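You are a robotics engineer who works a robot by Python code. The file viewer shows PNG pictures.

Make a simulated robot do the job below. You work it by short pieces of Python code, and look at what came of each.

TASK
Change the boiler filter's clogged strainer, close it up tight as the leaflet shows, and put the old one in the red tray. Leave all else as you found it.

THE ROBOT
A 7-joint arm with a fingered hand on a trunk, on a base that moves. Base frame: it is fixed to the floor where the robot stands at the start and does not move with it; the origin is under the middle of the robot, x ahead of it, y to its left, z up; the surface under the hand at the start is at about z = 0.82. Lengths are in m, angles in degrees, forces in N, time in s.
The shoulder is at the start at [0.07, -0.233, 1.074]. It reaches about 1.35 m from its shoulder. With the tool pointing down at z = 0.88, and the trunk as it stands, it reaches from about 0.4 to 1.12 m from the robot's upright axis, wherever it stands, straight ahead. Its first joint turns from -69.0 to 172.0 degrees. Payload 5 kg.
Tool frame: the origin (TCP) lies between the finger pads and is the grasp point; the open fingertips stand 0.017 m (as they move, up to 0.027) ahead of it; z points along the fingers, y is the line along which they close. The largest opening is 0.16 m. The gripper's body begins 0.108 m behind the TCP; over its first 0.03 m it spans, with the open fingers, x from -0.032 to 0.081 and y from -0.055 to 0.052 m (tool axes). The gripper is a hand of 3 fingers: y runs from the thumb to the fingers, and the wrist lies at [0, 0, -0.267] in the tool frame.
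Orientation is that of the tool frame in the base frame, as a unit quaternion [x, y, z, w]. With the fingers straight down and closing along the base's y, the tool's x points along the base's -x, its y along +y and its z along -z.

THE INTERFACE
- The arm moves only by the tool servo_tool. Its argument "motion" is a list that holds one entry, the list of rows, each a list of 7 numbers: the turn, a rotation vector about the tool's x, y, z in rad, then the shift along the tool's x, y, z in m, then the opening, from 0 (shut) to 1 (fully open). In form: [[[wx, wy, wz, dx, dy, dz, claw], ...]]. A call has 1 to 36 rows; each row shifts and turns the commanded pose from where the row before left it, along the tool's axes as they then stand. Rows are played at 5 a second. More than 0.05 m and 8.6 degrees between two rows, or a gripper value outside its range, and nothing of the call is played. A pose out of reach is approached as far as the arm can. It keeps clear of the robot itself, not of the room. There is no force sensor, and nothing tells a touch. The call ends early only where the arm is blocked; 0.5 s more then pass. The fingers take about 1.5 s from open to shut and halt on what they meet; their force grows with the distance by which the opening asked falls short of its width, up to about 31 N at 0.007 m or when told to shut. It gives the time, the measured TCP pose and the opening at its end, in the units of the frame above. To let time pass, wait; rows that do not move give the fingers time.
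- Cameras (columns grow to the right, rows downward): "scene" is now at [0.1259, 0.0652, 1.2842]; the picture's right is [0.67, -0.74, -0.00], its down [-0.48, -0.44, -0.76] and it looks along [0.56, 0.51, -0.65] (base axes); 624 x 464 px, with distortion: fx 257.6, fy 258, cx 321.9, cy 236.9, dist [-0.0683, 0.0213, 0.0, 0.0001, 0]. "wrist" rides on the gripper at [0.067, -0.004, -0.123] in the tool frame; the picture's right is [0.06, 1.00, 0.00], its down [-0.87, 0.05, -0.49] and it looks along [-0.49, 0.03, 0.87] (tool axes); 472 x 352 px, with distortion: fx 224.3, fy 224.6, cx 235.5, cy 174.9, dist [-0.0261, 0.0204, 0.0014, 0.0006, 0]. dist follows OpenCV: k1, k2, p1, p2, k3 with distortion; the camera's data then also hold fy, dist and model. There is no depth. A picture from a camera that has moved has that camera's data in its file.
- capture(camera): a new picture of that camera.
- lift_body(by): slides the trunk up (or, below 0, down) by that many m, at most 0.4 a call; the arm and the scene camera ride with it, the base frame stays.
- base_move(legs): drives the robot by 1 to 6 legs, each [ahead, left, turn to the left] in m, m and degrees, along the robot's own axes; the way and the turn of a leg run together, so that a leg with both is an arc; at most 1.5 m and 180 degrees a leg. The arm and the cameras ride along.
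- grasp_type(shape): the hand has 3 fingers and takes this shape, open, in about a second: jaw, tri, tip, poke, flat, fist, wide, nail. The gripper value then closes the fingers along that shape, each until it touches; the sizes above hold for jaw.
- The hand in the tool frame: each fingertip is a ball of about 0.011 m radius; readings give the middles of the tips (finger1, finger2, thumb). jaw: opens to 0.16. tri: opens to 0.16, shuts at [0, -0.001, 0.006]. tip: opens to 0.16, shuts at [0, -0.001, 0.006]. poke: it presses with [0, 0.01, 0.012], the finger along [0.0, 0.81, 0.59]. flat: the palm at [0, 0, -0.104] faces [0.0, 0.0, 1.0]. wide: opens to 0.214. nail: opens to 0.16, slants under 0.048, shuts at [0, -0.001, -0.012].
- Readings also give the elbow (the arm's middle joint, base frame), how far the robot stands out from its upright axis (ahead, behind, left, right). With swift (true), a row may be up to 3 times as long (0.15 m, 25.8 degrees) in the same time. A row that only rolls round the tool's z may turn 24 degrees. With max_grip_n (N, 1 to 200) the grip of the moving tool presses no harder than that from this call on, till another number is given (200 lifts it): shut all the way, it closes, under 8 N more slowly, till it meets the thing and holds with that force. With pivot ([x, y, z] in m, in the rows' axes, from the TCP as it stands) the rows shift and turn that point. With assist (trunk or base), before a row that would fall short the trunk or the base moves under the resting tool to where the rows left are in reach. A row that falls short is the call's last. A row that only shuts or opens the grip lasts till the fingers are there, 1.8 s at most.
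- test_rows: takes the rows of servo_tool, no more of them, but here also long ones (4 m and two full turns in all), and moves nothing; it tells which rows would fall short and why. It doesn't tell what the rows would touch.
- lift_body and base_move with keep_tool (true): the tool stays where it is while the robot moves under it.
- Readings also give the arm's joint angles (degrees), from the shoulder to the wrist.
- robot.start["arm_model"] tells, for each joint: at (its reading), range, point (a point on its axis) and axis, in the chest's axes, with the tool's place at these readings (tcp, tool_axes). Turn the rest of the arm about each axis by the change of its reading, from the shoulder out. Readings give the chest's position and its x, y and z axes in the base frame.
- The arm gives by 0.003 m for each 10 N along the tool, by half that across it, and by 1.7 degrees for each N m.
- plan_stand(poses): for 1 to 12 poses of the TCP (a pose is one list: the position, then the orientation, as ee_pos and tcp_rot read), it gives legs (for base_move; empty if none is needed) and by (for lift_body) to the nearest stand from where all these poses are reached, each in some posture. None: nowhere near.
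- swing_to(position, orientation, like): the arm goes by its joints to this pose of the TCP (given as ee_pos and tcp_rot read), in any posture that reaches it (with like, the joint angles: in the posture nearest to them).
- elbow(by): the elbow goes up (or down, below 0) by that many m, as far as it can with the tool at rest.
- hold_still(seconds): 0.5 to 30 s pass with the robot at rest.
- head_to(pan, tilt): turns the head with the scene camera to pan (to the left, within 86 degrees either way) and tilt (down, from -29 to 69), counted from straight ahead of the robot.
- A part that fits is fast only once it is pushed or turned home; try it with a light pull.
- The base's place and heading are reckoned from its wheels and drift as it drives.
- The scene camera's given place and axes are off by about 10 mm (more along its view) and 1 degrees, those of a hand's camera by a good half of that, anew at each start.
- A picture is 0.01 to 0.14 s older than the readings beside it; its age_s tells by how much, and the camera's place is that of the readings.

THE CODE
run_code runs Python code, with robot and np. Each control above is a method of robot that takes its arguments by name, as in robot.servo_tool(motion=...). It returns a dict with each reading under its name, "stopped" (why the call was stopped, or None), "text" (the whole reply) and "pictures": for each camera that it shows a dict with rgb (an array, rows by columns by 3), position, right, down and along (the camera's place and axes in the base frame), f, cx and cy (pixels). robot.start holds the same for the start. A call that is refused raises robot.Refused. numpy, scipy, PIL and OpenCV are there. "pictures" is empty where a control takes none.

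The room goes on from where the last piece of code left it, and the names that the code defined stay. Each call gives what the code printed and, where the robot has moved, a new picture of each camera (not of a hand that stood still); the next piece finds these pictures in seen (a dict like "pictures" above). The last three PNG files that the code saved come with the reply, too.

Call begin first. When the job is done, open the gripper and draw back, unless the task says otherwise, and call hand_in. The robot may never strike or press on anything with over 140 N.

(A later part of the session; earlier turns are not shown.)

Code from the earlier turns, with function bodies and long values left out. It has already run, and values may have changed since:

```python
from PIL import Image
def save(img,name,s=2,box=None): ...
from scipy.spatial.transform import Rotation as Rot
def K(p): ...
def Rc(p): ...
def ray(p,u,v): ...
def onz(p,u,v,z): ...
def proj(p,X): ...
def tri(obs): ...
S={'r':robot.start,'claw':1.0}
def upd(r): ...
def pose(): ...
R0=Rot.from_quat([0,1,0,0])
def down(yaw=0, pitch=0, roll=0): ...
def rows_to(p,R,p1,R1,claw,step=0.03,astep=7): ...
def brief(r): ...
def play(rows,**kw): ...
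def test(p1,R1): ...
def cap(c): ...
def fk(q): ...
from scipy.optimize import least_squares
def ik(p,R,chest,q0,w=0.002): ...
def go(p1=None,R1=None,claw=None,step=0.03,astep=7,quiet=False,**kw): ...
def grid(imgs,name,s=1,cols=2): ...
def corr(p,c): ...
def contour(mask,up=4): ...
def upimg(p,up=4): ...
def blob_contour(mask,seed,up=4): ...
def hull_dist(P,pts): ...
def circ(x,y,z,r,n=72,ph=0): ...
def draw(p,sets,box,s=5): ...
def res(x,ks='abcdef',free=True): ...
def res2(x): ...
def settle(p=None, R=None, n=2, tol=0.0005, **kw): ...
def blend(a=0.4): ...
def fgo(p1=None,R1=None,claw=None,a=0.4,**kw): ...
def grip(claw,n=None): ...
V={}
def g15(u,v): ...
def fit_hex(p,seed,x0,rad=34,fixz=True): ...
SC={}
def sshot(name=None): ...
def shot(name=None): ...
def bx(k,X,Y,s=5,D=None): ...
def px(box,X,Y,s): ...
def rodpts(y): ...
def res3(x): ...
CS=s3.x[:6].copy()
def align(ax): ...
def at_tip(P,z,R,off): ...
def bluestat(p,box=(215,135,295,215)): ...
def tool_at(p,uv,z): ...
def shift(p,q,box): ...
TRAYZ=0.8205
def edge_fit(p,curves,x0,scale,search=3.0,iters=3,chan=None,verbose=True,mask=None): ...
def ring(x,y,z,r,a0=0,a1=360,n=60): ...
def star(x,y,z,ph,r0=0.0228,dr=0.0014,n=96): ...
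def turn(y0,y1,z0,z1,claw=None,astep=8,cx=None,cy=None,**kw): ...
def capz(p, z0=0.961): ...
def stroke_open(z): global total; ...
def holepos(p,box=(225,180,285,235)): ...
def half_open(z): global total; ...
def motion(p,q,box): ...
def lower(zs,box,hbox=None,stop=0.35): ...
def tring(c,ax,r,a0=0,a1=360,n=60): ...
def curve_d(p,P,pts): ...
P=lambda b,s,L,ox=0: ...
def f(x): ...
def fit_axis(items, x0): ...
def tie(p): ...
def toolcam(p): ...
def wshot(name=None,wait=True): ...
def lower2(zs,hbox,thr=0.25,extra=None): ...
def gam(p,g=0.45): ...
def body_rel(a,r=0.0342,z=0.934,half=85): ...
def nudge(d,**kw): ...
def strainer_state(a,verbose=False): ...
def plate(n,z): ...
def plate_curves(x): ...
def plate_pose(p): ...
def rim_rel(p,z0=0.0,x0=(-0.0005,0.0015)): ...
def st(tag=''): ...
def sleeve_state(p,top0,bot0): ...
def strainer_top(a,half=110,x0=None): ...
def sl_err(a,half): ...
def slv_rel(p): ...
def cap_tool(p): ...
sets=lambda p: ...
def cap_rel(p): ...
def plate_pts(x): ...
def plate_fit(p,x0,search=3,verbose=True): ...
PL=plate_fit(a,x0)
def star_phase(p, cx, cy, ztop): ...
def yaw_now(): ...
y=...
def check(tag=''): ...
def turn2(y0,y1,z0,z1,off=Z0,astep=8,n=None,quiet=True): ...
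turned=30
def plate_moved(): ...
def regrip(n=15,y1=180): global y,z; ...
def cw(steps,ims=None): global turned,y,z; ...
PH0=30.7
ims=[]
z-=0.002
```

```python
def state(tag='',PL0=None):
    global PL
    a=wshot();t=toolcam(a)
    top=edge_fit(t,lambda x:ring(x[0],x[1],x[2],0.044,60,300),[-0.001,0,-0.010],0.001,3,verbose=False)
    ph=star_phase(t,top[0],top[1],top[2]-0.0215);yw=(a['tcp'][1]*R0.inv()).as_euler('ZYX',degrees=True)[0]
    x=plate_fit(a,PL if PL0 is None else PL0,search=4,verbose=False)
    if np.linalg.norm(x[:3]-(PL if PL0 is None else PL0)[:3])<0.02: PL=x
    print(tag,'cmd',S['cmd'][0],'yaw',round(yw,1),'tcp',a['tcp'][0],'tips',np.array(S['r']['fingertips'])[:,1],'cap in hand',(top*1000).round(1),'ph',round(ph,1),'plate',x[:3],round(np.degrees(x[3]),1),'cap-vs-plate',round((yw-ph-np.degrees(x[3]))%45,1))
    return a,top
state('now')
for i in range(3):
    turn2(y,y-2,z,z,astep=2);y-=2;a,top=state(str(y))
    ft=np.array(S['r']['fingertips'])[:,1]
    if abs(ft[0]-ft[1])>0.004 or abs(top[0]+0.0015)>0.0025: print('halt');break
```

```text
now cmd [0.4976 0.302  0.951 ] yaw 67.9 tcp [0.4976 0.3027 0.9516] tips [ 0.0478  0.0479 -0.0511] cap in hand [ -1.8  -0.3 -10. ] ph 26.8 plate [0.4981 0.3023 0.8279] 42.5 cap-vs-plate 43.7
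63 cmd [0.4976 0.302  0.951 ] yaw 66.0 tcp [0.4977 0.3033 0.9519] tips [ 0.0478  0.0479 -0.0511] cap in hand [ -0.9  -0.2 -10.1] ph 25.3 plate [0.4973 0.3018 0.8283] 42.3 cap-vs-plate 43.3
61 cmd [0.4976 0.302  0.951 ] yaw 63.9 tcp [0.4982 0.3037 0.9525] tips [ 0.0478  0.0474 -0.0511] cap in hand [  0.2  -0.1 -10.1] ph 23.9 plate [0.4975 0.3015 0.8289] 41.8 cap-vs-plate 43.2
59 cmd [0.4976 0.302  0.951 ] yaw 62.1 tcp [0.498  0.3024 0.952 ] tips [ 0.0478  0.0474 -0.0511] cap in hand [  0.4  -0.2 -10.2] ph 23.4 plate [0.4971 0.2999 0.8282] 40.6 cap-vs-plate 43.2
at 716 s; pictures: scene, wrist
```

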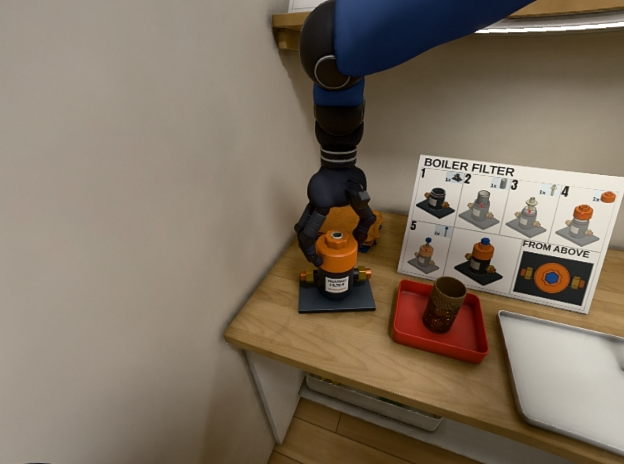

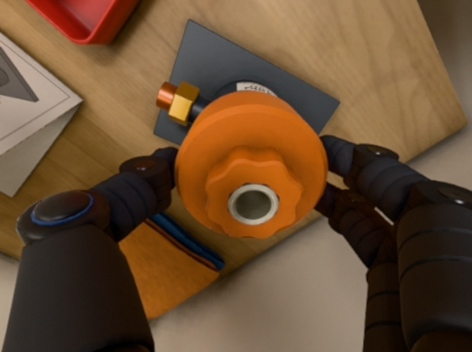

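```python
grip(0.67)
a,top=state('open')
axis=np.array([PL[0],PL[1],0]);ph_=np.degrees(PL[3])
yw=31+(ph_-25.9)
w=a['tcp'][0]+a['tcp'][1].apply(top);print('cap world',w)
axis[:2]=(PL[:2]+w[:2])/2
S['cmd']=(a['tcp'][0].copy(),S['cmd'][1])
go([axis[0],axis[1],0.947],down(yw),astep=5)
a,top=state('centred')
```

```text
t 717.5 pos [0.4979 0.3019 0.9509] ypr [59.3  0.1 -0.2] gap 0.1064 J [134.9, -8.2, -103.4, 104.8, -57.5, 37.4, 59.4] elb [0.4656, -0.1178, 1.4574] stop None
   tips [[0.0155, 0.064, 0.0062], [-0.0147, 0.0633, 0.0067], [-0.0001, -0.0649, 0.0048]]
open cmd [0.4976 0.302  0.951 ] yaw 59.3 tcp [0.4979 0.3026 0.9518] tips [ 0.064   0.0633 -0.0649] cap in hand [-0.3 -0.3 -9.9] ph 21.2 plate [0.4974 0.3005 0.828 ] 40.5 cap-vs-plate 42.7
cap world [0.4983 0.3027 0.9618]
t 719.0 pos [0.4983 0.301  0.9478] ypr [45.6 -0.2  0.1] gap 0.1064 J [132.7, -7.8, -101.8, 105.0, -60.0, 35.7, 72.3] elb [0.4802, -0.123, 1.4421] stop None
   err mm [ 0.5 -0.6  0.8] deg [ 0.15 -0.06  0.09]
centred cmd [0.4978 0.3016 0.947 ] yaw 45.8 tcp [0.4984 0.3014 0.9477] tips [ 0.064   0.0633 -0.0666] cap in hand [ -2.8  -0.4 -12.9] ph 3.1 plate [0.4971 0.3001 0.8291] 40.5 cap-vs-plate 2.2
at 719 s; pictures: scene, wrist
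```

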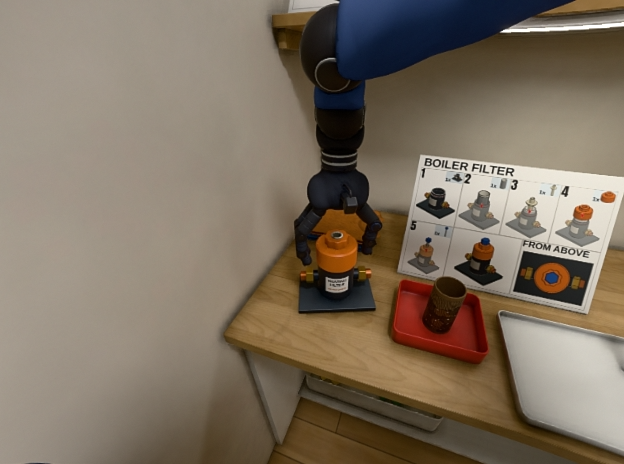

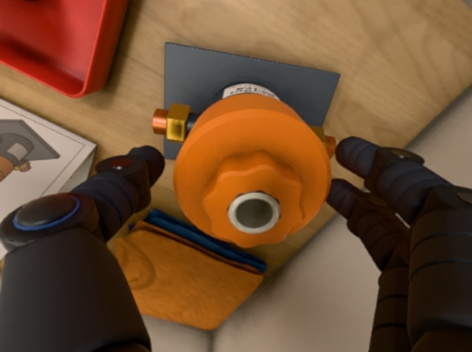

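```python
grip(0.0,200)
ref,top=state('grip');SREF=sshot()
for i in range(7):
    nudge([0,0,0.002]);a=wshot();m=plate_moved();h=motion(ref,a,(222,185,288,240));hp=motion(ref,a,(158,35,200,75))
    ft=np.array(S['r']['fingertips'])
    print('cmd',S['cmd'][0][2].round(4),'tcp',a['tcp'][0],'tips',ft[:,1],ft[:,2],'neck px',h.round(2),'plate in wrist',hp.round(2),'plate scene',m[0].round(2),m[1].round(2))
    if np.hypot(*h)>3.5 or (m[0][1]<-0.5 and m[1][1]<-0.5): break
```

```text
t 721.7 pos [0.498  0.3012 0.9474] ypr [45.9 -0.2  0.1] gap 0.0753 J [132.7, -7.8, -101.8, 105.0, -59.9, 35.7, 72.1] elb [0.4812, -0.1204, 1.4413] stop None
   tips [[0.0156, 0.0491, 0.006], [-0.0147, 0.0466, 0.0068], [0.0003, -0.0502, 0.0045]]
grip cmd [0.4978 0.3016 0.947 ] yaw 45.9 tcp [0.498  0.3016 0.9467] tips [ 0.0491  0.0466 -0.0504] cap in hand [ -1.5  -0.7 -13.1] ph 6.5 plate [0.4972 0.3002 0.828 ] 40.4 cap-vs-plate 44.0
cmd 0.949 tcp [0.4979 0.3016 0.9469] tips [ 0.0491  0.0466 -0.0502] [0.006  0.0068 0.0047] neck px [-0.4  -0.28] plate in wrist [-0.04  0.11] plate scene [ 0.11 -0.06] [ 0.11 -0.04]
cmd 0.951 tcp [0.4978 0.3017 0.9472] tips [ 0.0472  0.0466 -0.0502] [0.0056 0.0068 0.0047] neck px [-0.59 -0.65] plate in wrist [-0.07  0.19] plate scene [ 0.18 -0.16] [ 0.18 -0.12]
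cmd 0.953 tcp [0.4973 0.3017 0.948 ] tips [ 0.0482  0.0466 -0.0502] [0.0066 0.0068 0.0047] neck px [-0.72 -1.19] plate in wrist [-0.14  0.21] plate scene [ 0.25 -0.17] [ 0.18 -0.1 ]
cmd 0.955 tcp [0.4969 0.3014 0.9474] tips [ 0.0482  0.0466 -0.0502] [0.0066 0.0067 0.0047] neck px [-1.1  -1.87] plate in wrist [-0.41  0.37] plate scene [ 0.27 -0.16] [0.28 0.02]
cmd 0.957 tcp [0.4976 0.3021 0.95  ] tips [ 0.0482  0.0466 -0.0502] [0.0066 0.0067 0.0047] neck px [-0.31 -2.66] plate in wrist [-0.48  0.73] plate scene [ 0.21 -0.46] [ 0.4  -0.62]
cmd 0.959 tcp [0.4976 0.3022 0.9507] tips [ 0.0482  0.0466 -0.0502] [0.0066 0.0067 0.0047] neck px [-0.29 -2.78] plate in wrist [-0.39  0.92] plate scene [ 0.49 -0.83] [ 0.53 -1.1 ]
at 728 s; pictures: scene, wrist
```

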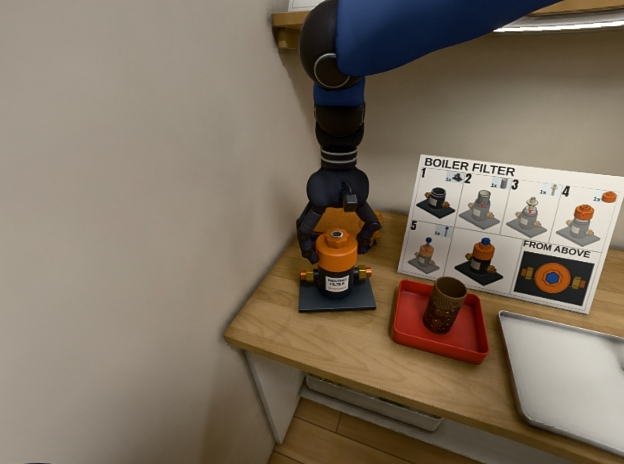

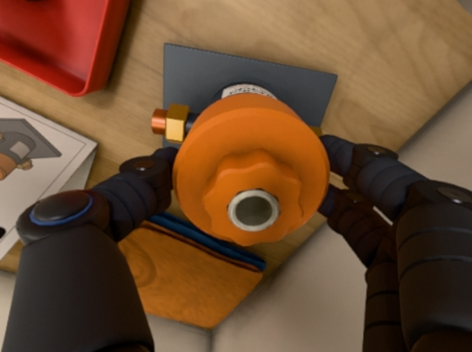

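```python
p0_,R0_=S['cmd'];dxy=np.array([0.4640,0.3563])-PL[:2];dyaw=25.9-np.degrees(PL[3]);print(dxy,dyaw)
ref=wshot()
for i in range(1,5):
    go(p0_+np.r_[dxy*i/4,0.0005],Rot.from_euler('z',dyaw*i/4,degrees=True)*R0_,step=0.004,astep=1.2,quiet=True)
    a=wshot();h=motion(ref,a,(222,185,288,240));ft=np.array(S['r']['fingertips'])
    print(i,'tcp',a['tcp'][0],'yaw',round(yaw_now(),1),'tips',ft[:,1],'neck px',h.round(2))
    if np.hypot(*h)>2.5: print('halt');break
PL=PL+np.r_[dxy*i/4,0,np.radians(dyaw*i/4)]
state('carried')
```

```text
[-0.0332  0.0561] -14.516829566617865
1 tcp [0.4895 0.316  0.9595] yaw 42.2 tips [ 0.0482  0.0466 -0.0502] neck px [ 0.23 -0.2 ]
2 tcp [0.4803 0.3311 0.9588] yaw 38.5 tips [ 0.0482  0.0466 -0.0502] neck px [ 0.17 -0.34]
3 tcp [0.473  0.343  0.9598] yaw 35.0 tips [ 0.0482  0.0466 -0.0502] neck px [ 0.11 -0.54]
4 tcp [0.4645 0.3573 0.9604] yaw 31.4 tips [ 0.0482  0.0466 -0.0502] neck px [ 0.02 -0.51]
carried cmd [0.4647 0.3577 0.9595] yaw 31.4 tcp [0.4645 0.3573 0.9604] tips [ 0.0482  0.0466 -0.0502] cap in hand [ -0.7  -0.3 -13.9] ph 5.8 plate [0.4675 0.3482 0.8567] 25.8 cap-vs-plate 44.9
at 738 s; pictures: scene, wrist
```

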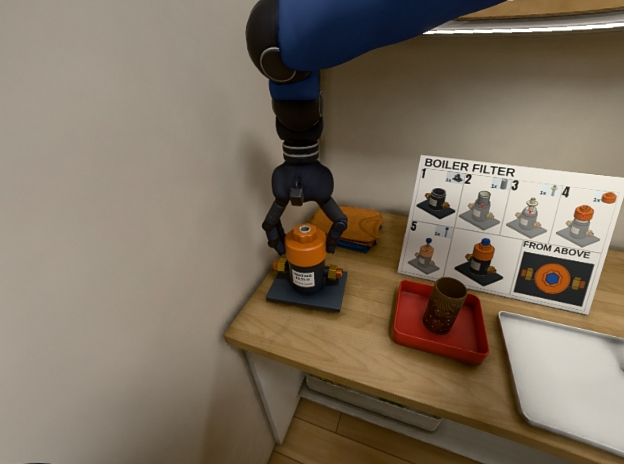

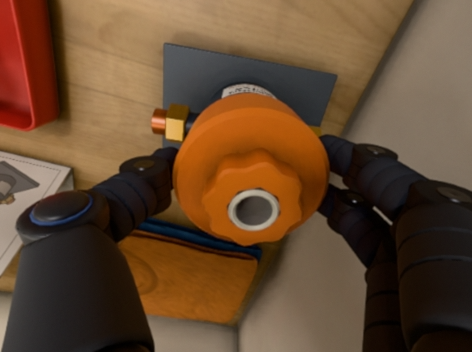

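```python
ref=wshot()
for i in range(12):
    nudge([0,0,-0.002]);a=wshot();h=motion(ref,a,(222,185,288,240));ft=np.array(S['r']['fingertips'])
    print('cmd',S['cmd'][0][2].round(4),'tcp',a['tcp'][0],'tips',ft[:,1],'neck px',h.round(2))
    if h[1]>2.3: break
```

```text
cmd 0.9575 tcp [0.4649 0.3586 0.9585] tips [ 0.0482  0.0466 -0.0502] neck px [-0.02 -0.02]
cmd 0.9555 tcp [0.4652 0.3567 0.9563] tips [ 0.0482  0.0466 -0.0502] neck px [ 0.02 -0.17]
cmd 0.9535 tcp [0.4657 0.358  0.9546] tips [ 0.0482  0.0466 -0.0502] neck px [-0.02 -0.03]
cmd 0.9515 tcp [0.4647 0.3577 0.9522] tips [ 0.0482  0.0466 -0.0502] neck px [-0.04  0.1 ]
cmd 0.9495 tcp [0.4651 0.358  0.9501] tips [ 0.0482  0.0466 -0.0502] neck px [-0.03 -0.06]
cmd 0.9475 tcp [0.4652 0.3574 0.9489] tips [ 0.0482  0.0466 -0.0502] neck px [-0.68  0.34]
cmd 0.9455 tcp [0.4654 0.3571 0.9484] tips [ 0.0482  0.0466 -0.0502] neck px [-1.15  0.69]
cmd 0.9435 tcp [0.4656 0.3569 0.9485] tips [ 0.0482  0.0466 -0.0502] neck px [-1.1   0.95]
cmd 0.9415 tcp [0.4655 0.3569 0.9483] tips [ 0.0482  0.0466 -0.0502] neck px [-1.04  1.25]
cmd 0.9395 tcp [0.4656 0.3569 0.9482] tips [ 0.0482  0.0466 -0.0502] neck px [-1.04  1.42]
cmd 0.9375 tcp [0.4654 0.3573 0.9484] tips [ 0.0482  0.0466 -0.0502] neck px [-1.12  1.69]
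cmd 0.9355 tcp [0.4652 0.3569 0.9481] tips [ 0.0482  0.0466 -0.0502] neck px [-1.2   1.98]
at 755 s; pictures: scene, wrist
```

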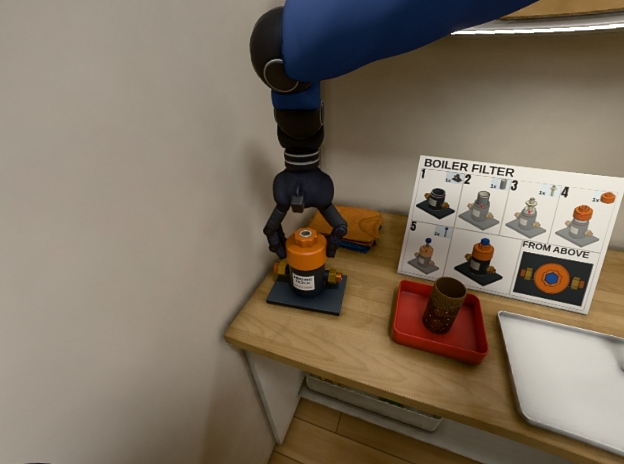

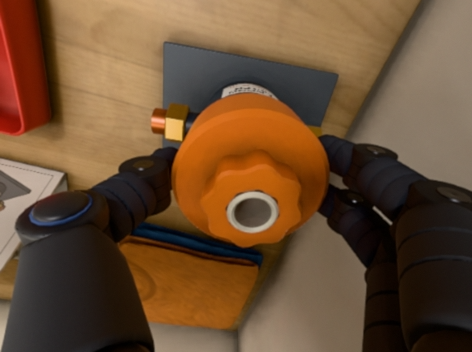

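```python
nudge([0,0,0.005])
for cl in (0.46,0.5,0.55,0.67): play([[0,0,0,0,0,0,cl]]*2)
upd(robot.hold_still(seconds=1));brief(S['r']);blend(1.0)
fgo([0.4645,0.3601,1.031],down(25),step=0.015,a=0.7)
upd(robot.hold_still(seconds=1));fgo([0.4645,0.3601,1.031],down(25),a=0.5)
a=wshot('back0');sc=sshot()
for k in ('cap0','back0'):
    p=V[k];x=plate_fit(p,np.array([0.464,0.356,0.828,np.radians(25.9)]),verbose=False)
    n=edge_fit(p,lambda x:ring(x[0],x[1],x[2],0.0089),[0.4662,0.3575,0.985],0.001,2.5,verbose=False)
    cp=edge_fit(p,lambda x:ring(x[0],x[1],x[2],0.044,25-115,25+115),[0.4657,0.3575,0.961],0.001,3,verbose=False)
    print(k,'plate',x[:3],round(np.degrees(x[3]),1),'neck',n-x[:3],'cap',cp-x[:3],'phase',(star_phase(p,cp[0],cp[1],cp[2]+0.0215)-np.degrees(x[3]))%45)
grid([draw(V['cap0'],[],(170,45,320,195),4.5),draw(a,[],(170,45,320,195),4.5),draw(SC['A'],[],(245,215,345,315),6.75),draw(sc,[],(258,217,358,317),6.75)],'a.png')
```

```text
t 766.1 pos [0.4644 0.3576 0.9402] ypr [31.4  0.1  0. ] gap 0.1028 J [131.6, -13.4, -98.5, 101.1, -62.0, 35.5, 89.1] elb [0.4763, -0.0664, 1.4262] stop None
t 767.9 pos [0.4638 0.359  1.0318] ypr [25.   0.1  0.1] gap 0.1028 J [136.7, -11.8, -94.8, 96.8, -66.7, 43.0, 90.9] elb [0.4456, -0.0838, 1.4652] stop None
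   err mm [-0.7 -1.1  0.8] deg [ 0.09  0.14 -0.04]
t 769.4 pos [0.4643 0.3593 1.0311] ypr [24.8  0.2  0. ] gap 0.1028 J [136.6, -11.9, -94.9, 96.7, -66.7, 43.0, 90.8] elb [0.4421, -0.0787, 1.465] stop None
   err mm [-0.2 -0.8  0.1] deg [-0.05  0.22 -0.18]
cap0 plate [0.4638 0.3574 0.829 ] 25.9 neck [0.0027 0.0017 0.1553] cap [0.0013 0.0008 0.1325] phase 22.67206854302725
back0 plate [0.4633 0.3547 0.8285] 25.5 neck [0.0017 0.0005 0.1567] cap [0.0016 0.0007 0.1324] phase 43.867932651907935
at 770 s; pictures: scene, wrist, a.png
```

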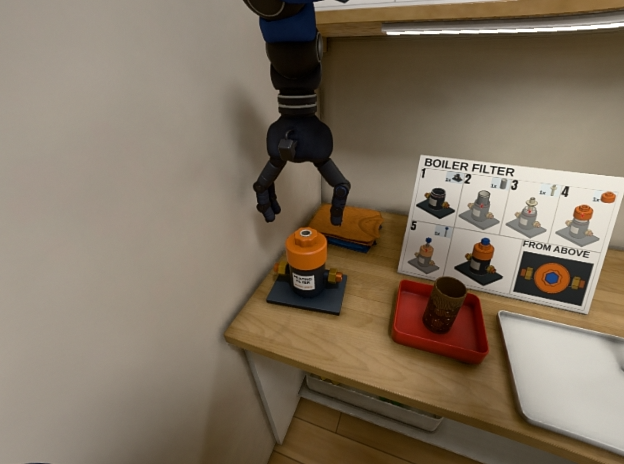

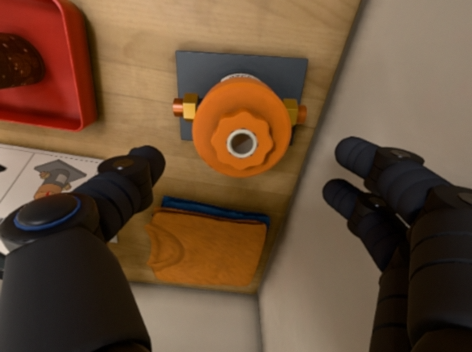

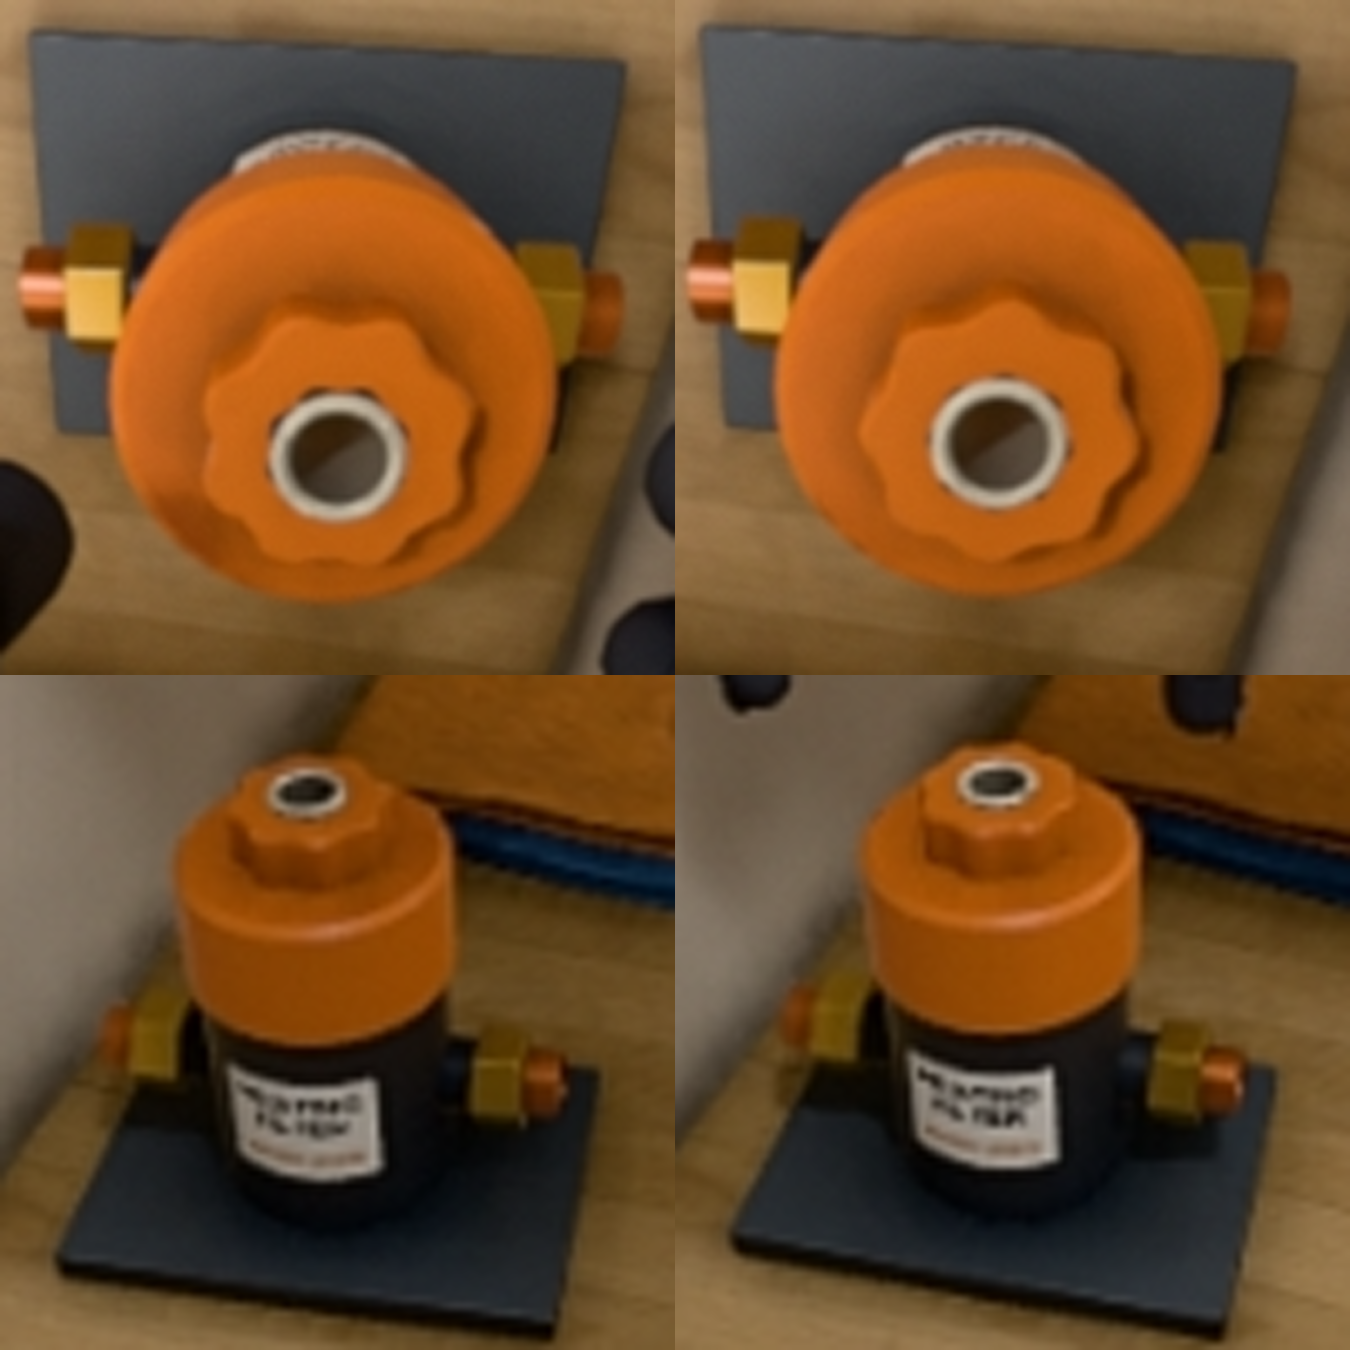

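```python
fgo([0.47,0.30,1.07],down(22),0.34)
robot.head_to(pan=-12,tilt=38)
fgo([0.53,0.0,1.08],down(19))
RP=np.array([0.658,-0.2325])
fgo([RP[0],RP[1],1.05],down(19))
fgo([RP[0],RP[1],0.995],down(19),step=0.015)
a=wshot('rodpick0')
RZ=TRAYZ+0.1388
def hexcurve(x,y,z,ph,R=0.0175,n=8):
    v_=circ(x,y,z,R,6,ph);P_=[];Q_=[]
    for i in range(6):
        tt=np.linspace(0.15,0.85,n)[:,None];P_.append(v_[i]+(v_[(i+1)%6]-v_[i])*tt);Q_.append(v_[i]+(v_[(i+1)%6]-v_[i])*(tt+0.02))
    return np.concatenate(P_),np.concatenate(Q_)
def fit_hex2(p,seed3,rad=32):
    I=upimg(p);r,g,b=I[...,0],I[...,1],I[...,2];seed=proj(p,seed3)[0]
    blue=(b>r+18)&(b>g)&(b>45);yy,xx=np.mgrid[:I.shape[0],:I.shape[1]];blue&=np.hypot(xx/4-seed[0],yy/4-seed[1]+3)<rad
    C=blob_contour(blue,seed)[::3];sg=-1 if abs(seed3[2])>0.5 else 1
    def H(x): return np.r_[circ(x[0],x[1],seed3[2],0.0177,6,x[2]),circ(x[0],x[1],seed3[2]+sg*0.0205,0.0177,6,x[2])]
    best=min((least_squares(lambda x:hull_dist(proj(p,H(x)),C),[seed3[0],seed3[1],ph],loss='soft_l1',x_scale=[.001,.001,.05]) for ph in (0,0.35,0.7)),key=lambda s:s.cost)
    print('hex',best.x[:2],np.degrees(best.x[2])%60,'rms',np.sqrt(np.mean(best.fun**2)).round(2));return best.x,H(best.x),C
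x,H,C=fit_hex2(a,np.array([RP[0],RP[1],RZ]))
Image.fromarray(draw(a,[C,proj(a,H),proj(a,circ(x[0],x[1],TRAYZ,0.0075,16))],(190,80,310,200),7)).save('a.png');print(a['tcp'][0])
```

```text
t 771.1 pos [0.4698 0.2995 1.0696] ypr [22.1 -0.5  0. ] gap 0.056 J [138.4, -5.3, -93.6, 101.5, -68.7, 44.4, 91.9] elb [0.4416, -0.145, 1.4885] stop None
   err mm [-0.2 -0.5 -0.4] deg [ 0.2  -0.43  0.15]
t 775.8 pos [ 0.5284 -0.0001  1.0811] ypr [18.8  0.1  0. ] gap 0.0538 J [143.1, 23.2, -104.6, 120.9, -69.9, 45.2, 80.6] elb [0.395, -0.4218, 1.4926] stop None
   err mm [-1.6 -0.1  1.1] deg [-0.02  0.11 -0.24]
t 778.2 pos [ 0.6576 -0.2326  1.051 ] ypr [18.9 -0.1 -0. ] gap 0.0539 J [147.1, 36.5, -127.6, 113.4, -74.1, 39.9, 48.6] elb [0.3465, -0.5423, 1.4581] stop None
   err mm [-0.4 -0.1  1. ] deg [ 0.02 -0.11 -0.13]
t 779.5 pos [ 0.6578 -0.2323  0.9937] ypr [18.9 -0.1 -0. ] gap 0.0539 J [143.3, 37.6, -128.1, 116.5, -70.9, 34.9, 51.9] elb [0.3645, -0.5529, 1.4297] stop None
   err mm [-0.2  0.2 -1.3] deg [ 0.02 -0.11 -0.13]
hex [ 0.6594 -0.2319] 1.8459492893002918 rms 0.61
[ 0.6576 -0.2326  0.9939]
at 780 s; pictures: scene, wrist, a.png
```

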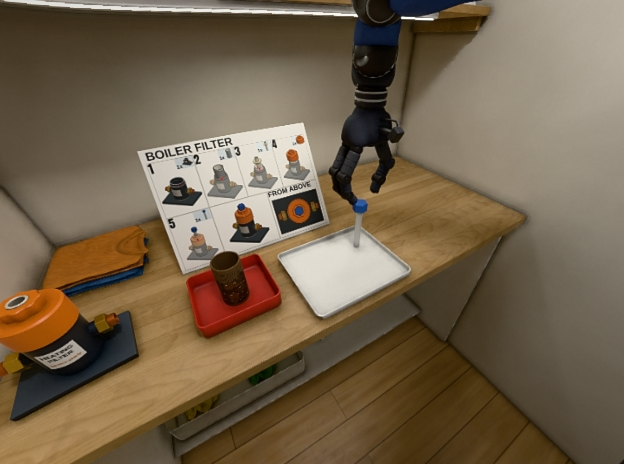

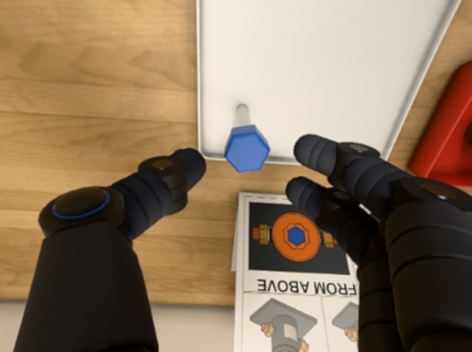

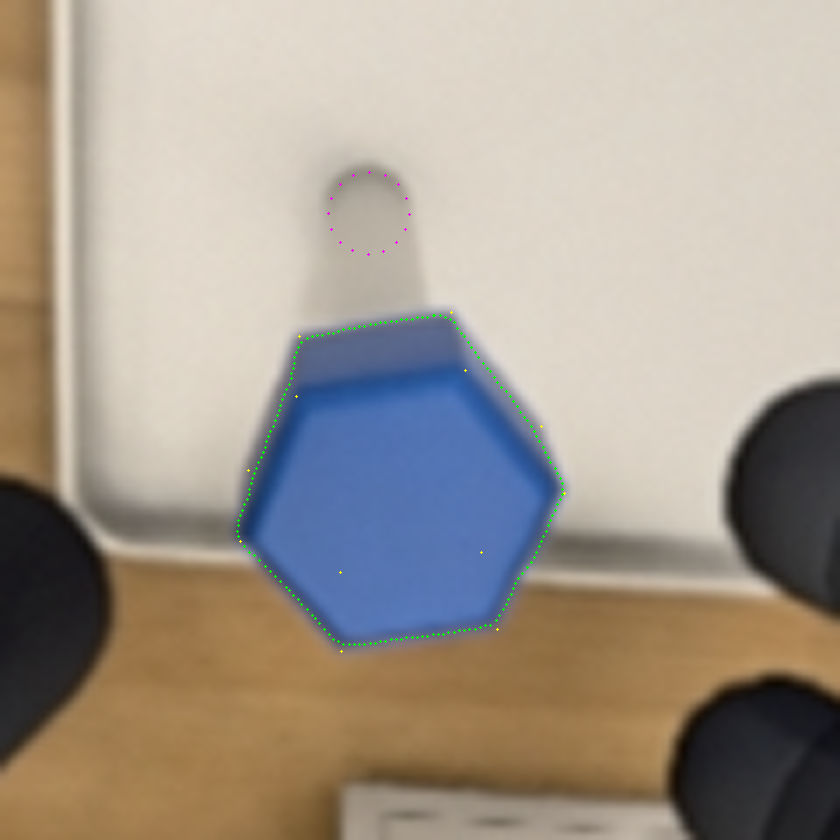

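```python
S['cmd']=(a['tcp'][0].copy(),S['cmd'][1])
Rg=down(31.8);pg=np.array([x[0],x[1],RZ-0.0035])-Rg.apply([0,0.003,0])
go(pg+[0,0,0.035],Rg,astep=4,quiet=True)
go(pg,step=0.008,quiet=True)
a=wshot();xt,H,C=fit_hex2(toolcam(a),np.array([0,0.003,a['tcp'][0][2]-RZ]),rad=38);print(a['tcp'][0])
d=Rg.apply([xt[0]-0.0,xt[1]-0.003,0]);print(d)
if np.linalg.norm(d)>0.0007: nudge(d)
a0=wshot('rodpick1');xt,H,C=fit_hex2(toolcam(a0),np.array([0,0.003,a0['tcp'][0][2]-RZ]),rad=38)
play([[0,0,0,0,0,0,0.24]]*2+[[0,0,0,0,0,0,0.21]]*2+[[0,0,0,0,0,0,0.18]]*2)
grip(0.0,15)
a1=wshot('rodpick2')
nudge([0,0,0.008]);nudge([0,0,0.02])
a2=wshot('rodpick3');print(S['r']['fingertips'])
grid([draw(q,[],(200,95,310,215),4) for q in (a0,a1,a2)],'a.png',1,3)
```

```text
hex [-0.0005  0.0013] 30.02931065998461 rms 1.34
[ 0.6603 -0.2334  0.9585]
[ 0.0013 -0.0012  0.    ]
hex [0.0007 0.0031] 29.94831417752039 rms 1.36
t 787.8 pos [ 0.6619 -0.2344  0.9575] ypr [31.7 -0.1 -0. ] gap 0.0241 J [141.7, 37.4, -130.2, 117.5, -67.8, 32.0, 40.5] elb [0.3777, -0.5509, 1.4258] stop None
   tips [[0.0145, 0.0227, 0.0064], [-0.0148, 0.0223, 0.0057], [-0.0002, -0.0234, 0.0049]]
[[0.0153, 0.0229, 0.0065], [-0.0148, 0.0223, 0.0057], [-0.0002, -0.0234, 0.0049]]
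at 791 s; pictures: scene, wrist, a.png
```

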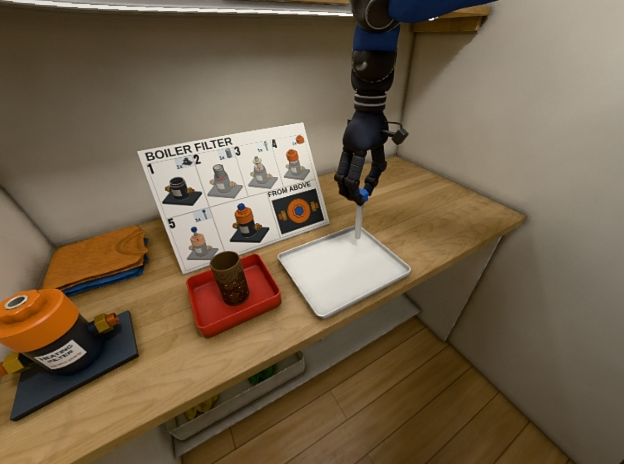

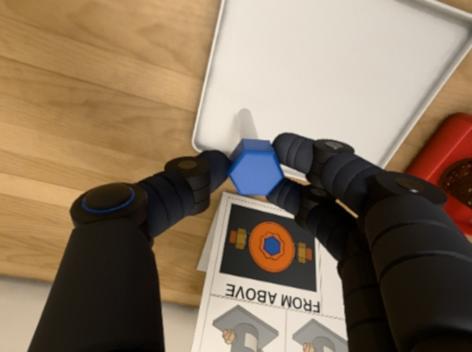

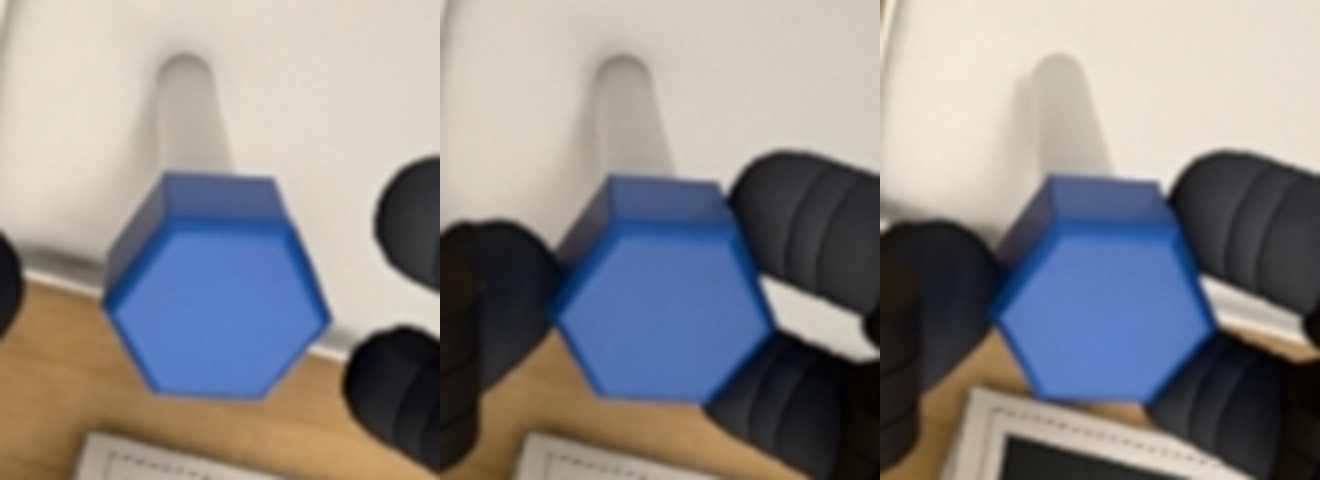

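```python
def rod_tip(p,x0,z):
    return edge_fit(toolcam(p),lambda x:ring(x[0],x[1],z,0.0075,-85,85,30),x0,0.001,2,verbose=False)
ztop=a0['tcp'][0][2]-RZ;ztip=ztop+0.1388
k0,_,_=fit_hex2(toolcam(a0),np.array([0,0.003,ztop]),rad=38);k2,_,_=fit_hex2(toolcam(a2),np.array([0,0.003,ztop]),rad=38)
t0=rod_tip(a0,[0.001,0.003],ztip);t2=rod_tip(a2,[0.001,0.001],ztip);print(k0[:2],t0,k2[:2],t2,ztip)
rb=t0-k0[:2]
RODTOP=np.r_[k2[:2],ztop];RODTIP=np.r_[t2-rb*0.5,ztip];RAX=np.r_[t2-rb-k2[:2],0.1388];print(np.degrees(RAX[:2]/0.1388))
fgo(S['cmd'][0]+[-0.02,0,0.15],step=0.02)
robot.head_to(pan=38,tilt=32)
Rr=down(55.5)*align(RAX)
fgo([0.49,0.12,1.16],down(45))
NK=np.array([0.4650,0.3552])
fgo(at_tip(NK,1.02,Rr,RODTIP),Rr)
fgo(at_tip(NK,0.997,Rr,RODTIP),Rr,step=0.008)
a=wshot('rodin0');sc=corr(sshot(),CS)
yw=55.5
nk=edge_fit(a,lambda x:ring(x[0],x[1],0.9848,0.0089,yw+180-100,yw+180+100),NK,0.001,2)
tp,tR=a['tcp'];tw=tp+tR.apply(RODTIP);print(tw)
c3=proj(sc,[*NK,1.0])[0].astype(int)
sets=lambda p:[proj(p,circ(*nk,0.9848,0.0089,16)),proj(p,circ(*tw,0.0075,16))]
grid([draw(sc,[],(c3[0]-25,c3[1]-30,c3[0]+25,c3[1]+20),12),draw(sc,sets(sc),(c3[0]-25,c3[1]-30,c3[0]+25,c3[1]+20),12),draw(a,[],(220,90,270,140),12),draw(a,sets(a),(220,90,270,140),12)],'a.png')
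```

```text
hex [0.0007 0.0031] 29.94831417752039 rms 1.36
hex [-0.0001  0.0043] 29.3713196609159 rms 1.27
[0.0007 0.0031] [0.0025 0.0027] [-0.0001  0.0043] [0.002  0.0009] 0.13762473485481694
[ 0.1074 -1.2519]
t 792.7 pos [ 0.6418 -0.2342  1.1368] ypr [31.7 -0.1 -0. ] gap 0.0234 J [153.9, 33.9, -128.4, 109.0, -78.8, 47.7, 30.2] elb [0.3034, -0.5242, 1.4974] stop None
   err mm [-0.5  1.4  3. ] deg [ 0.03 -0.11 -0.11]
t 798.0 pos [0.491  0.1216 1.1582] ypr [44.9 -0.4  0.1] gap 0.0237 J [149.9, 12.1, -101.7, 111.4, -65.6, 54.1, 60.6] elb [0.3537, -0.3115, 1.5533] stop None
   err mm [ 1.   1.6 -1.8] deg [ 0.34 -0.23 -0.08]
t 800.9 pos [0.4677 0.3525 1.1559] ypr [55.7 -0.1  1.2] gap 0.0237 J [149.3, -10.0, -99.3, 90.3, -62.1, 58.1, 55.5] elb [0.3546, -0.1013, 1.5423] stop None
   err mm [-1.1 -1.1 -1.7] deg [ 0.01 -0.03  0.19]
t 801.9 pos [0.4688 0.354  1.1338] ypr [55.5  0.   1.2] gap 0.0237 J [147.5, -10.1, -98.8, 91.8, -61.7, 55.7, 57.0] elb [0.3682, -0.0973, 1.5336] stop None
   err mm [-0.   0.4 -0.8] deg [-0.15  0.02  0.04]
fit [0.4645 0.3546] med res 0.18 n 60
[0.4646 0.3553 0.997 ]
at 802 s; pictures: scene, wrist, a.png
```

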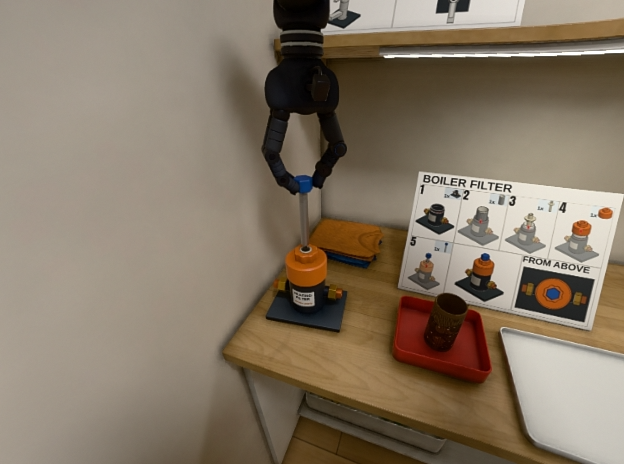

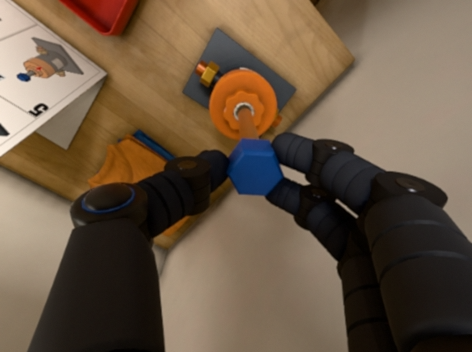

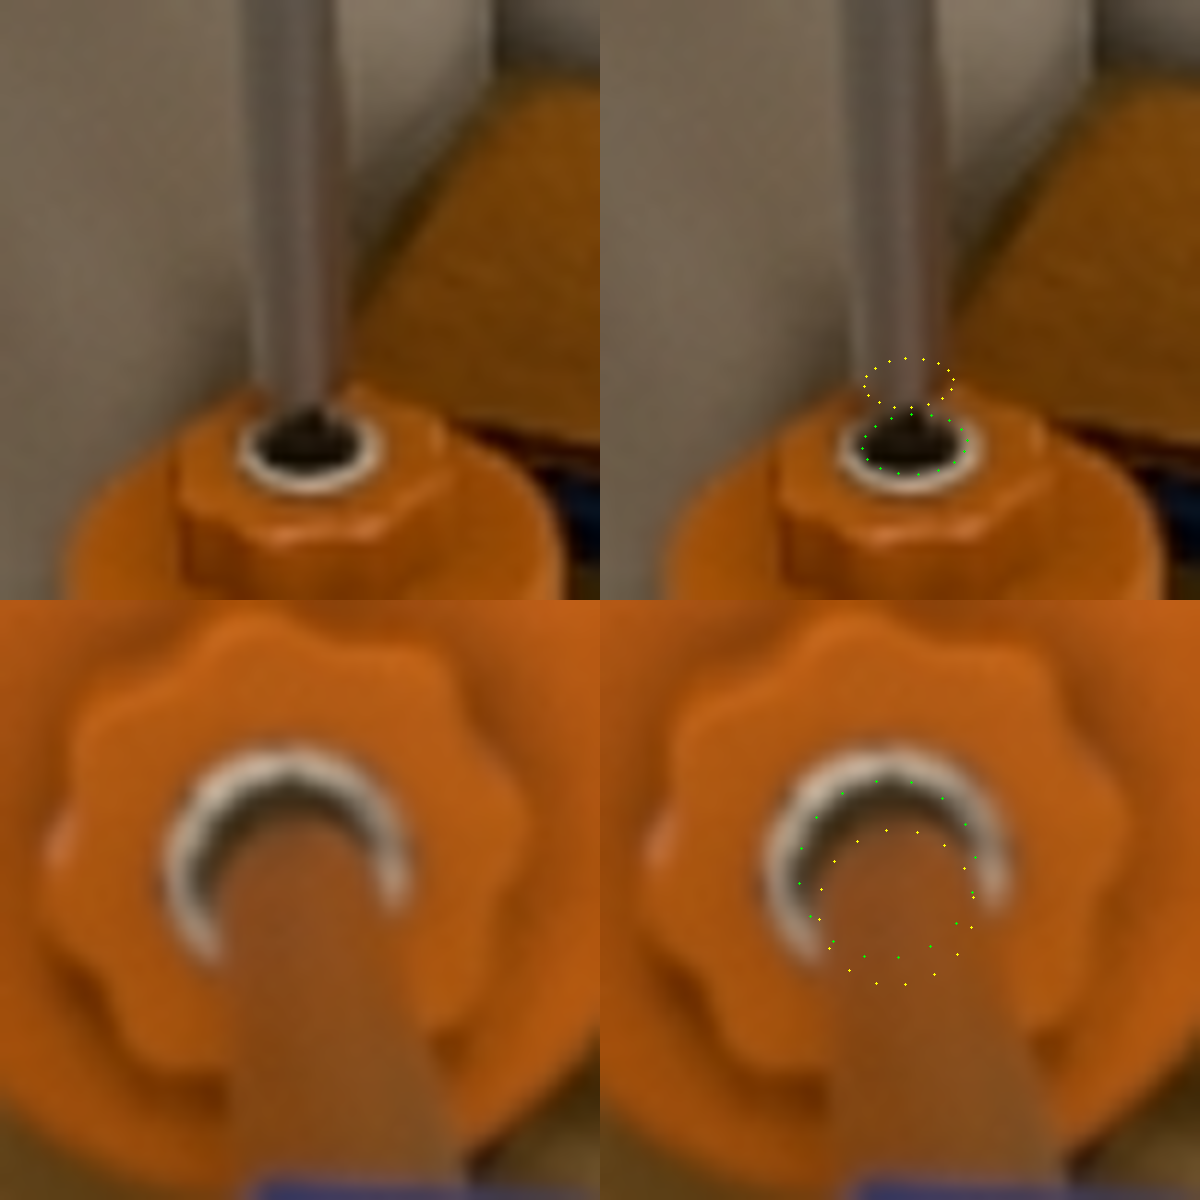

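```python
nudge([0.0003,0,-0.009]);ref=wshot();ims=[draw(ref,[],(220,90,270,140),7)]
for dz in (0.002,0.002,0.002,0.003,0.004):
    nudge([0,0,-dz]);a=wshot();h=motion(ref,a,(228,145,285,200));ims.append(draw(a,[],(220,90,270,140),7))
    print('tip z',(a['tcp'][0]+a['tcp'][1].apply(RODTIP)),'cmd',S['cmd'][0][2].round(4),'tcp',a['tcp'][0][2].round(4),'held',h.round(2))
    if np.hypot(*h)>0.5: print('halt');break
sc=sshot();ims.append(draw(sc,[],(c3[0]-25,c3[1]-30,c3[0]+25,c3[1]+20),7))
grid(ims,'a.png',1,4)
```

```text
tip z [0.464  0.3553 0.9849] cmd 1.1233 tcp 1.1225 held [0.02 0.03]
tip z [0.4633 0.3559 0.9838] cmd 1.1213 tcp 1.1214 held [0.02 0.01]
tip z [0.4634 0.3554 0.981 ] cmd 1.1193 tcp 1.1186 held [0.04 0.03]
tip z [0.4635 0.3563 0.9777] cmd 1.1163 tcp 1.1153 held [0.04 0.03]
tip z [0.4656 0.356  0.9744] cmd 1.1123 tcp 1.112 held [0.11 0.11]
at 809 s; pictures: scene, wrist, a.png
```

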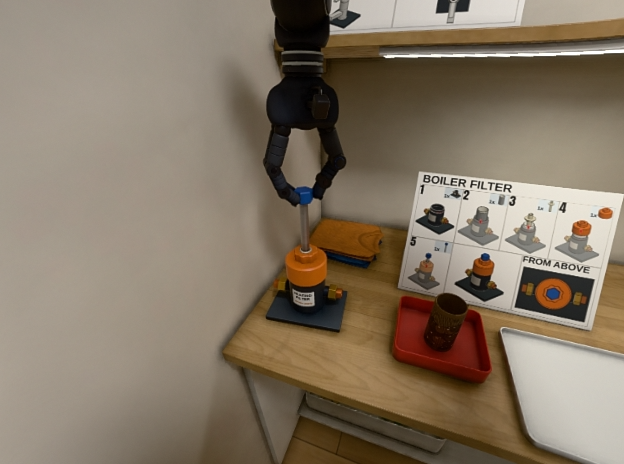

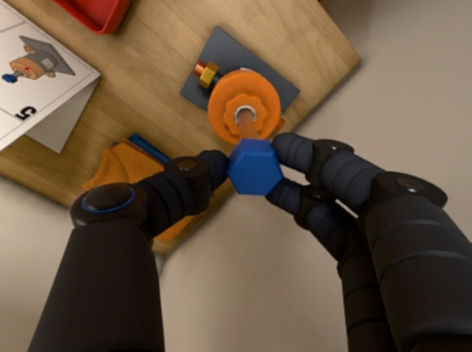

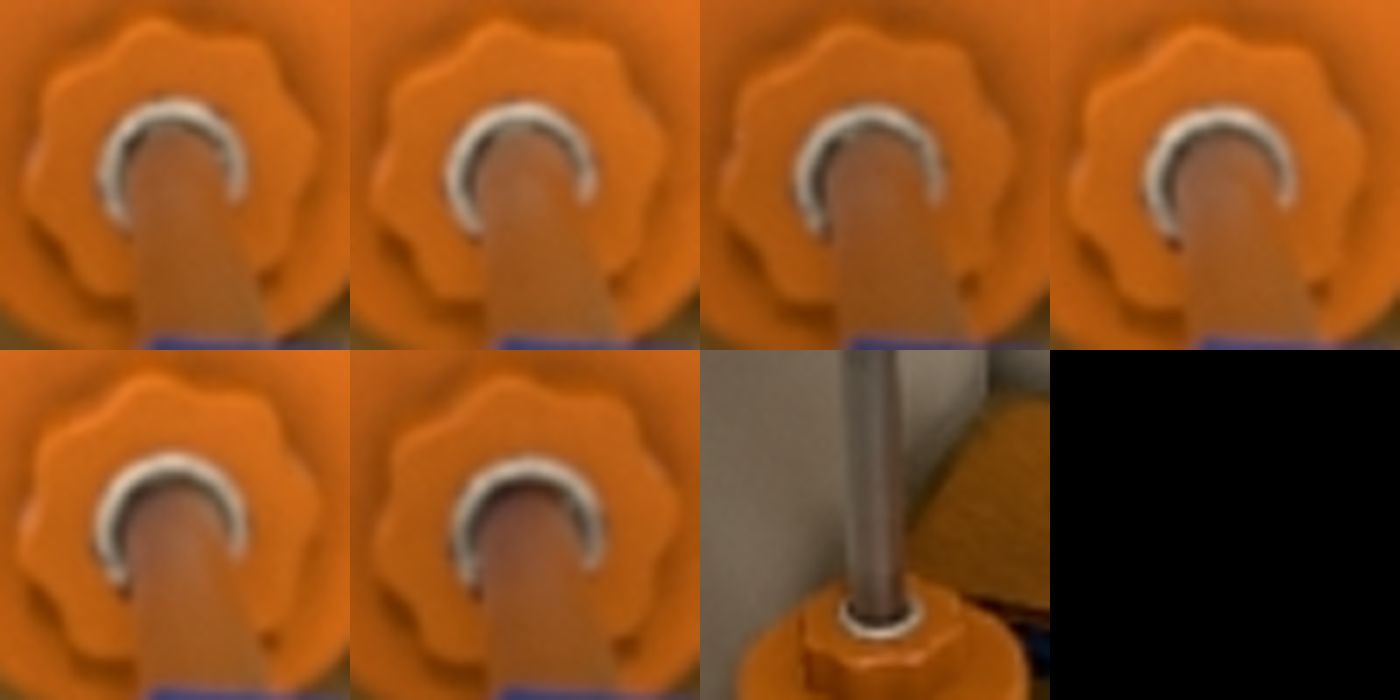

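```python
for dz in [0.015]*6+[0.005]:
    nudge([0,0,-dz]);a=wshot();h=motion(ref,a,(236,155,276,192))
    print('cmd',S['cmd'][0][2].round(4),'tcp',a['tcp'][0],'held',h.round(2))
    if np.hypot(*h)>1.5 or a['tcp'][0][2]-S['cmd'][0][2]>0.003: print('halt');break
else:
    ref2=a
    for i in range(9):
        nudge([0,0,-0.0015]);a=wshot();h=motion(ref2,a,(236,155,276,192))
        print('cmd',S['cmd'][0][2].round(4),'tcp',a['tcp'][0],'held',h.round(2))
        if np.hypot(*h)>0.5: print('contact');break
sc=sshot()
grid([draw(a,[],(180,100,320,240),5),draw(sc,[],(c3[0]-35,c3[1]-30,c3[0]+35,c3[1]+40),10)],'a.png')
```

```text
cmd 1.0973 tcp [0.4671 0.354  1.097 ] held [0.16 0.19]
cmd 1.0823 tcp [0.4694 0.3547 1.0824] held [0.18 0.25]
cmd 1.0673 tcp [0.4687 0.3542 1.0675] held [0.34 0.14]
cmd 1.0523 tcp [0.4691 0.3545 1.0526] held [0.44 0.35]
cmd 1.0373 tcp [0.4691 0.3552 1.0371] held [0.23 0.35]
cmd 1.0223 tcp [0.4689 0.355  1.0223] held [0.21 0.36]
cmd 1.0173 tcp [0.469  0.3538 1.0179] held [0.05 0.52]
cmd 1.0158 tcp [0.469  0.3547 1.0161] held [-0.03 -0.01]
cmd 1.0143 tcp [0.4696 0.3546 1.0152] held [-0.03 -0.02]
cmd 1.0128 tcp [0.4695 0.3536 1.013 ] held [ 0.05 -0.01]
cmd 1.0113 tcp [0.4689 0.3537 1.0115] held [-0.   -0.06]
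cmd 1.0098 tcp [0.4688 0.3542 1.0097] held [ 0.02 -0.03]
cmd 1.0083 tcp [0.4681 0.354  1.0085] held [ 0.   -0.07]
cmd 1.0068 tcp [0.4692 0.3543 1.0071] held [ 0.06 -0.05]
cmd 1.0053 tcp [0.4691 0.354  1.0064] held [0.06 0.46]
cmd 1.0038 tcp [0.4684 0.3537 1.0063] held [0.14 0.38]
at 827 s; pictures: scene, wrist, a.png
```

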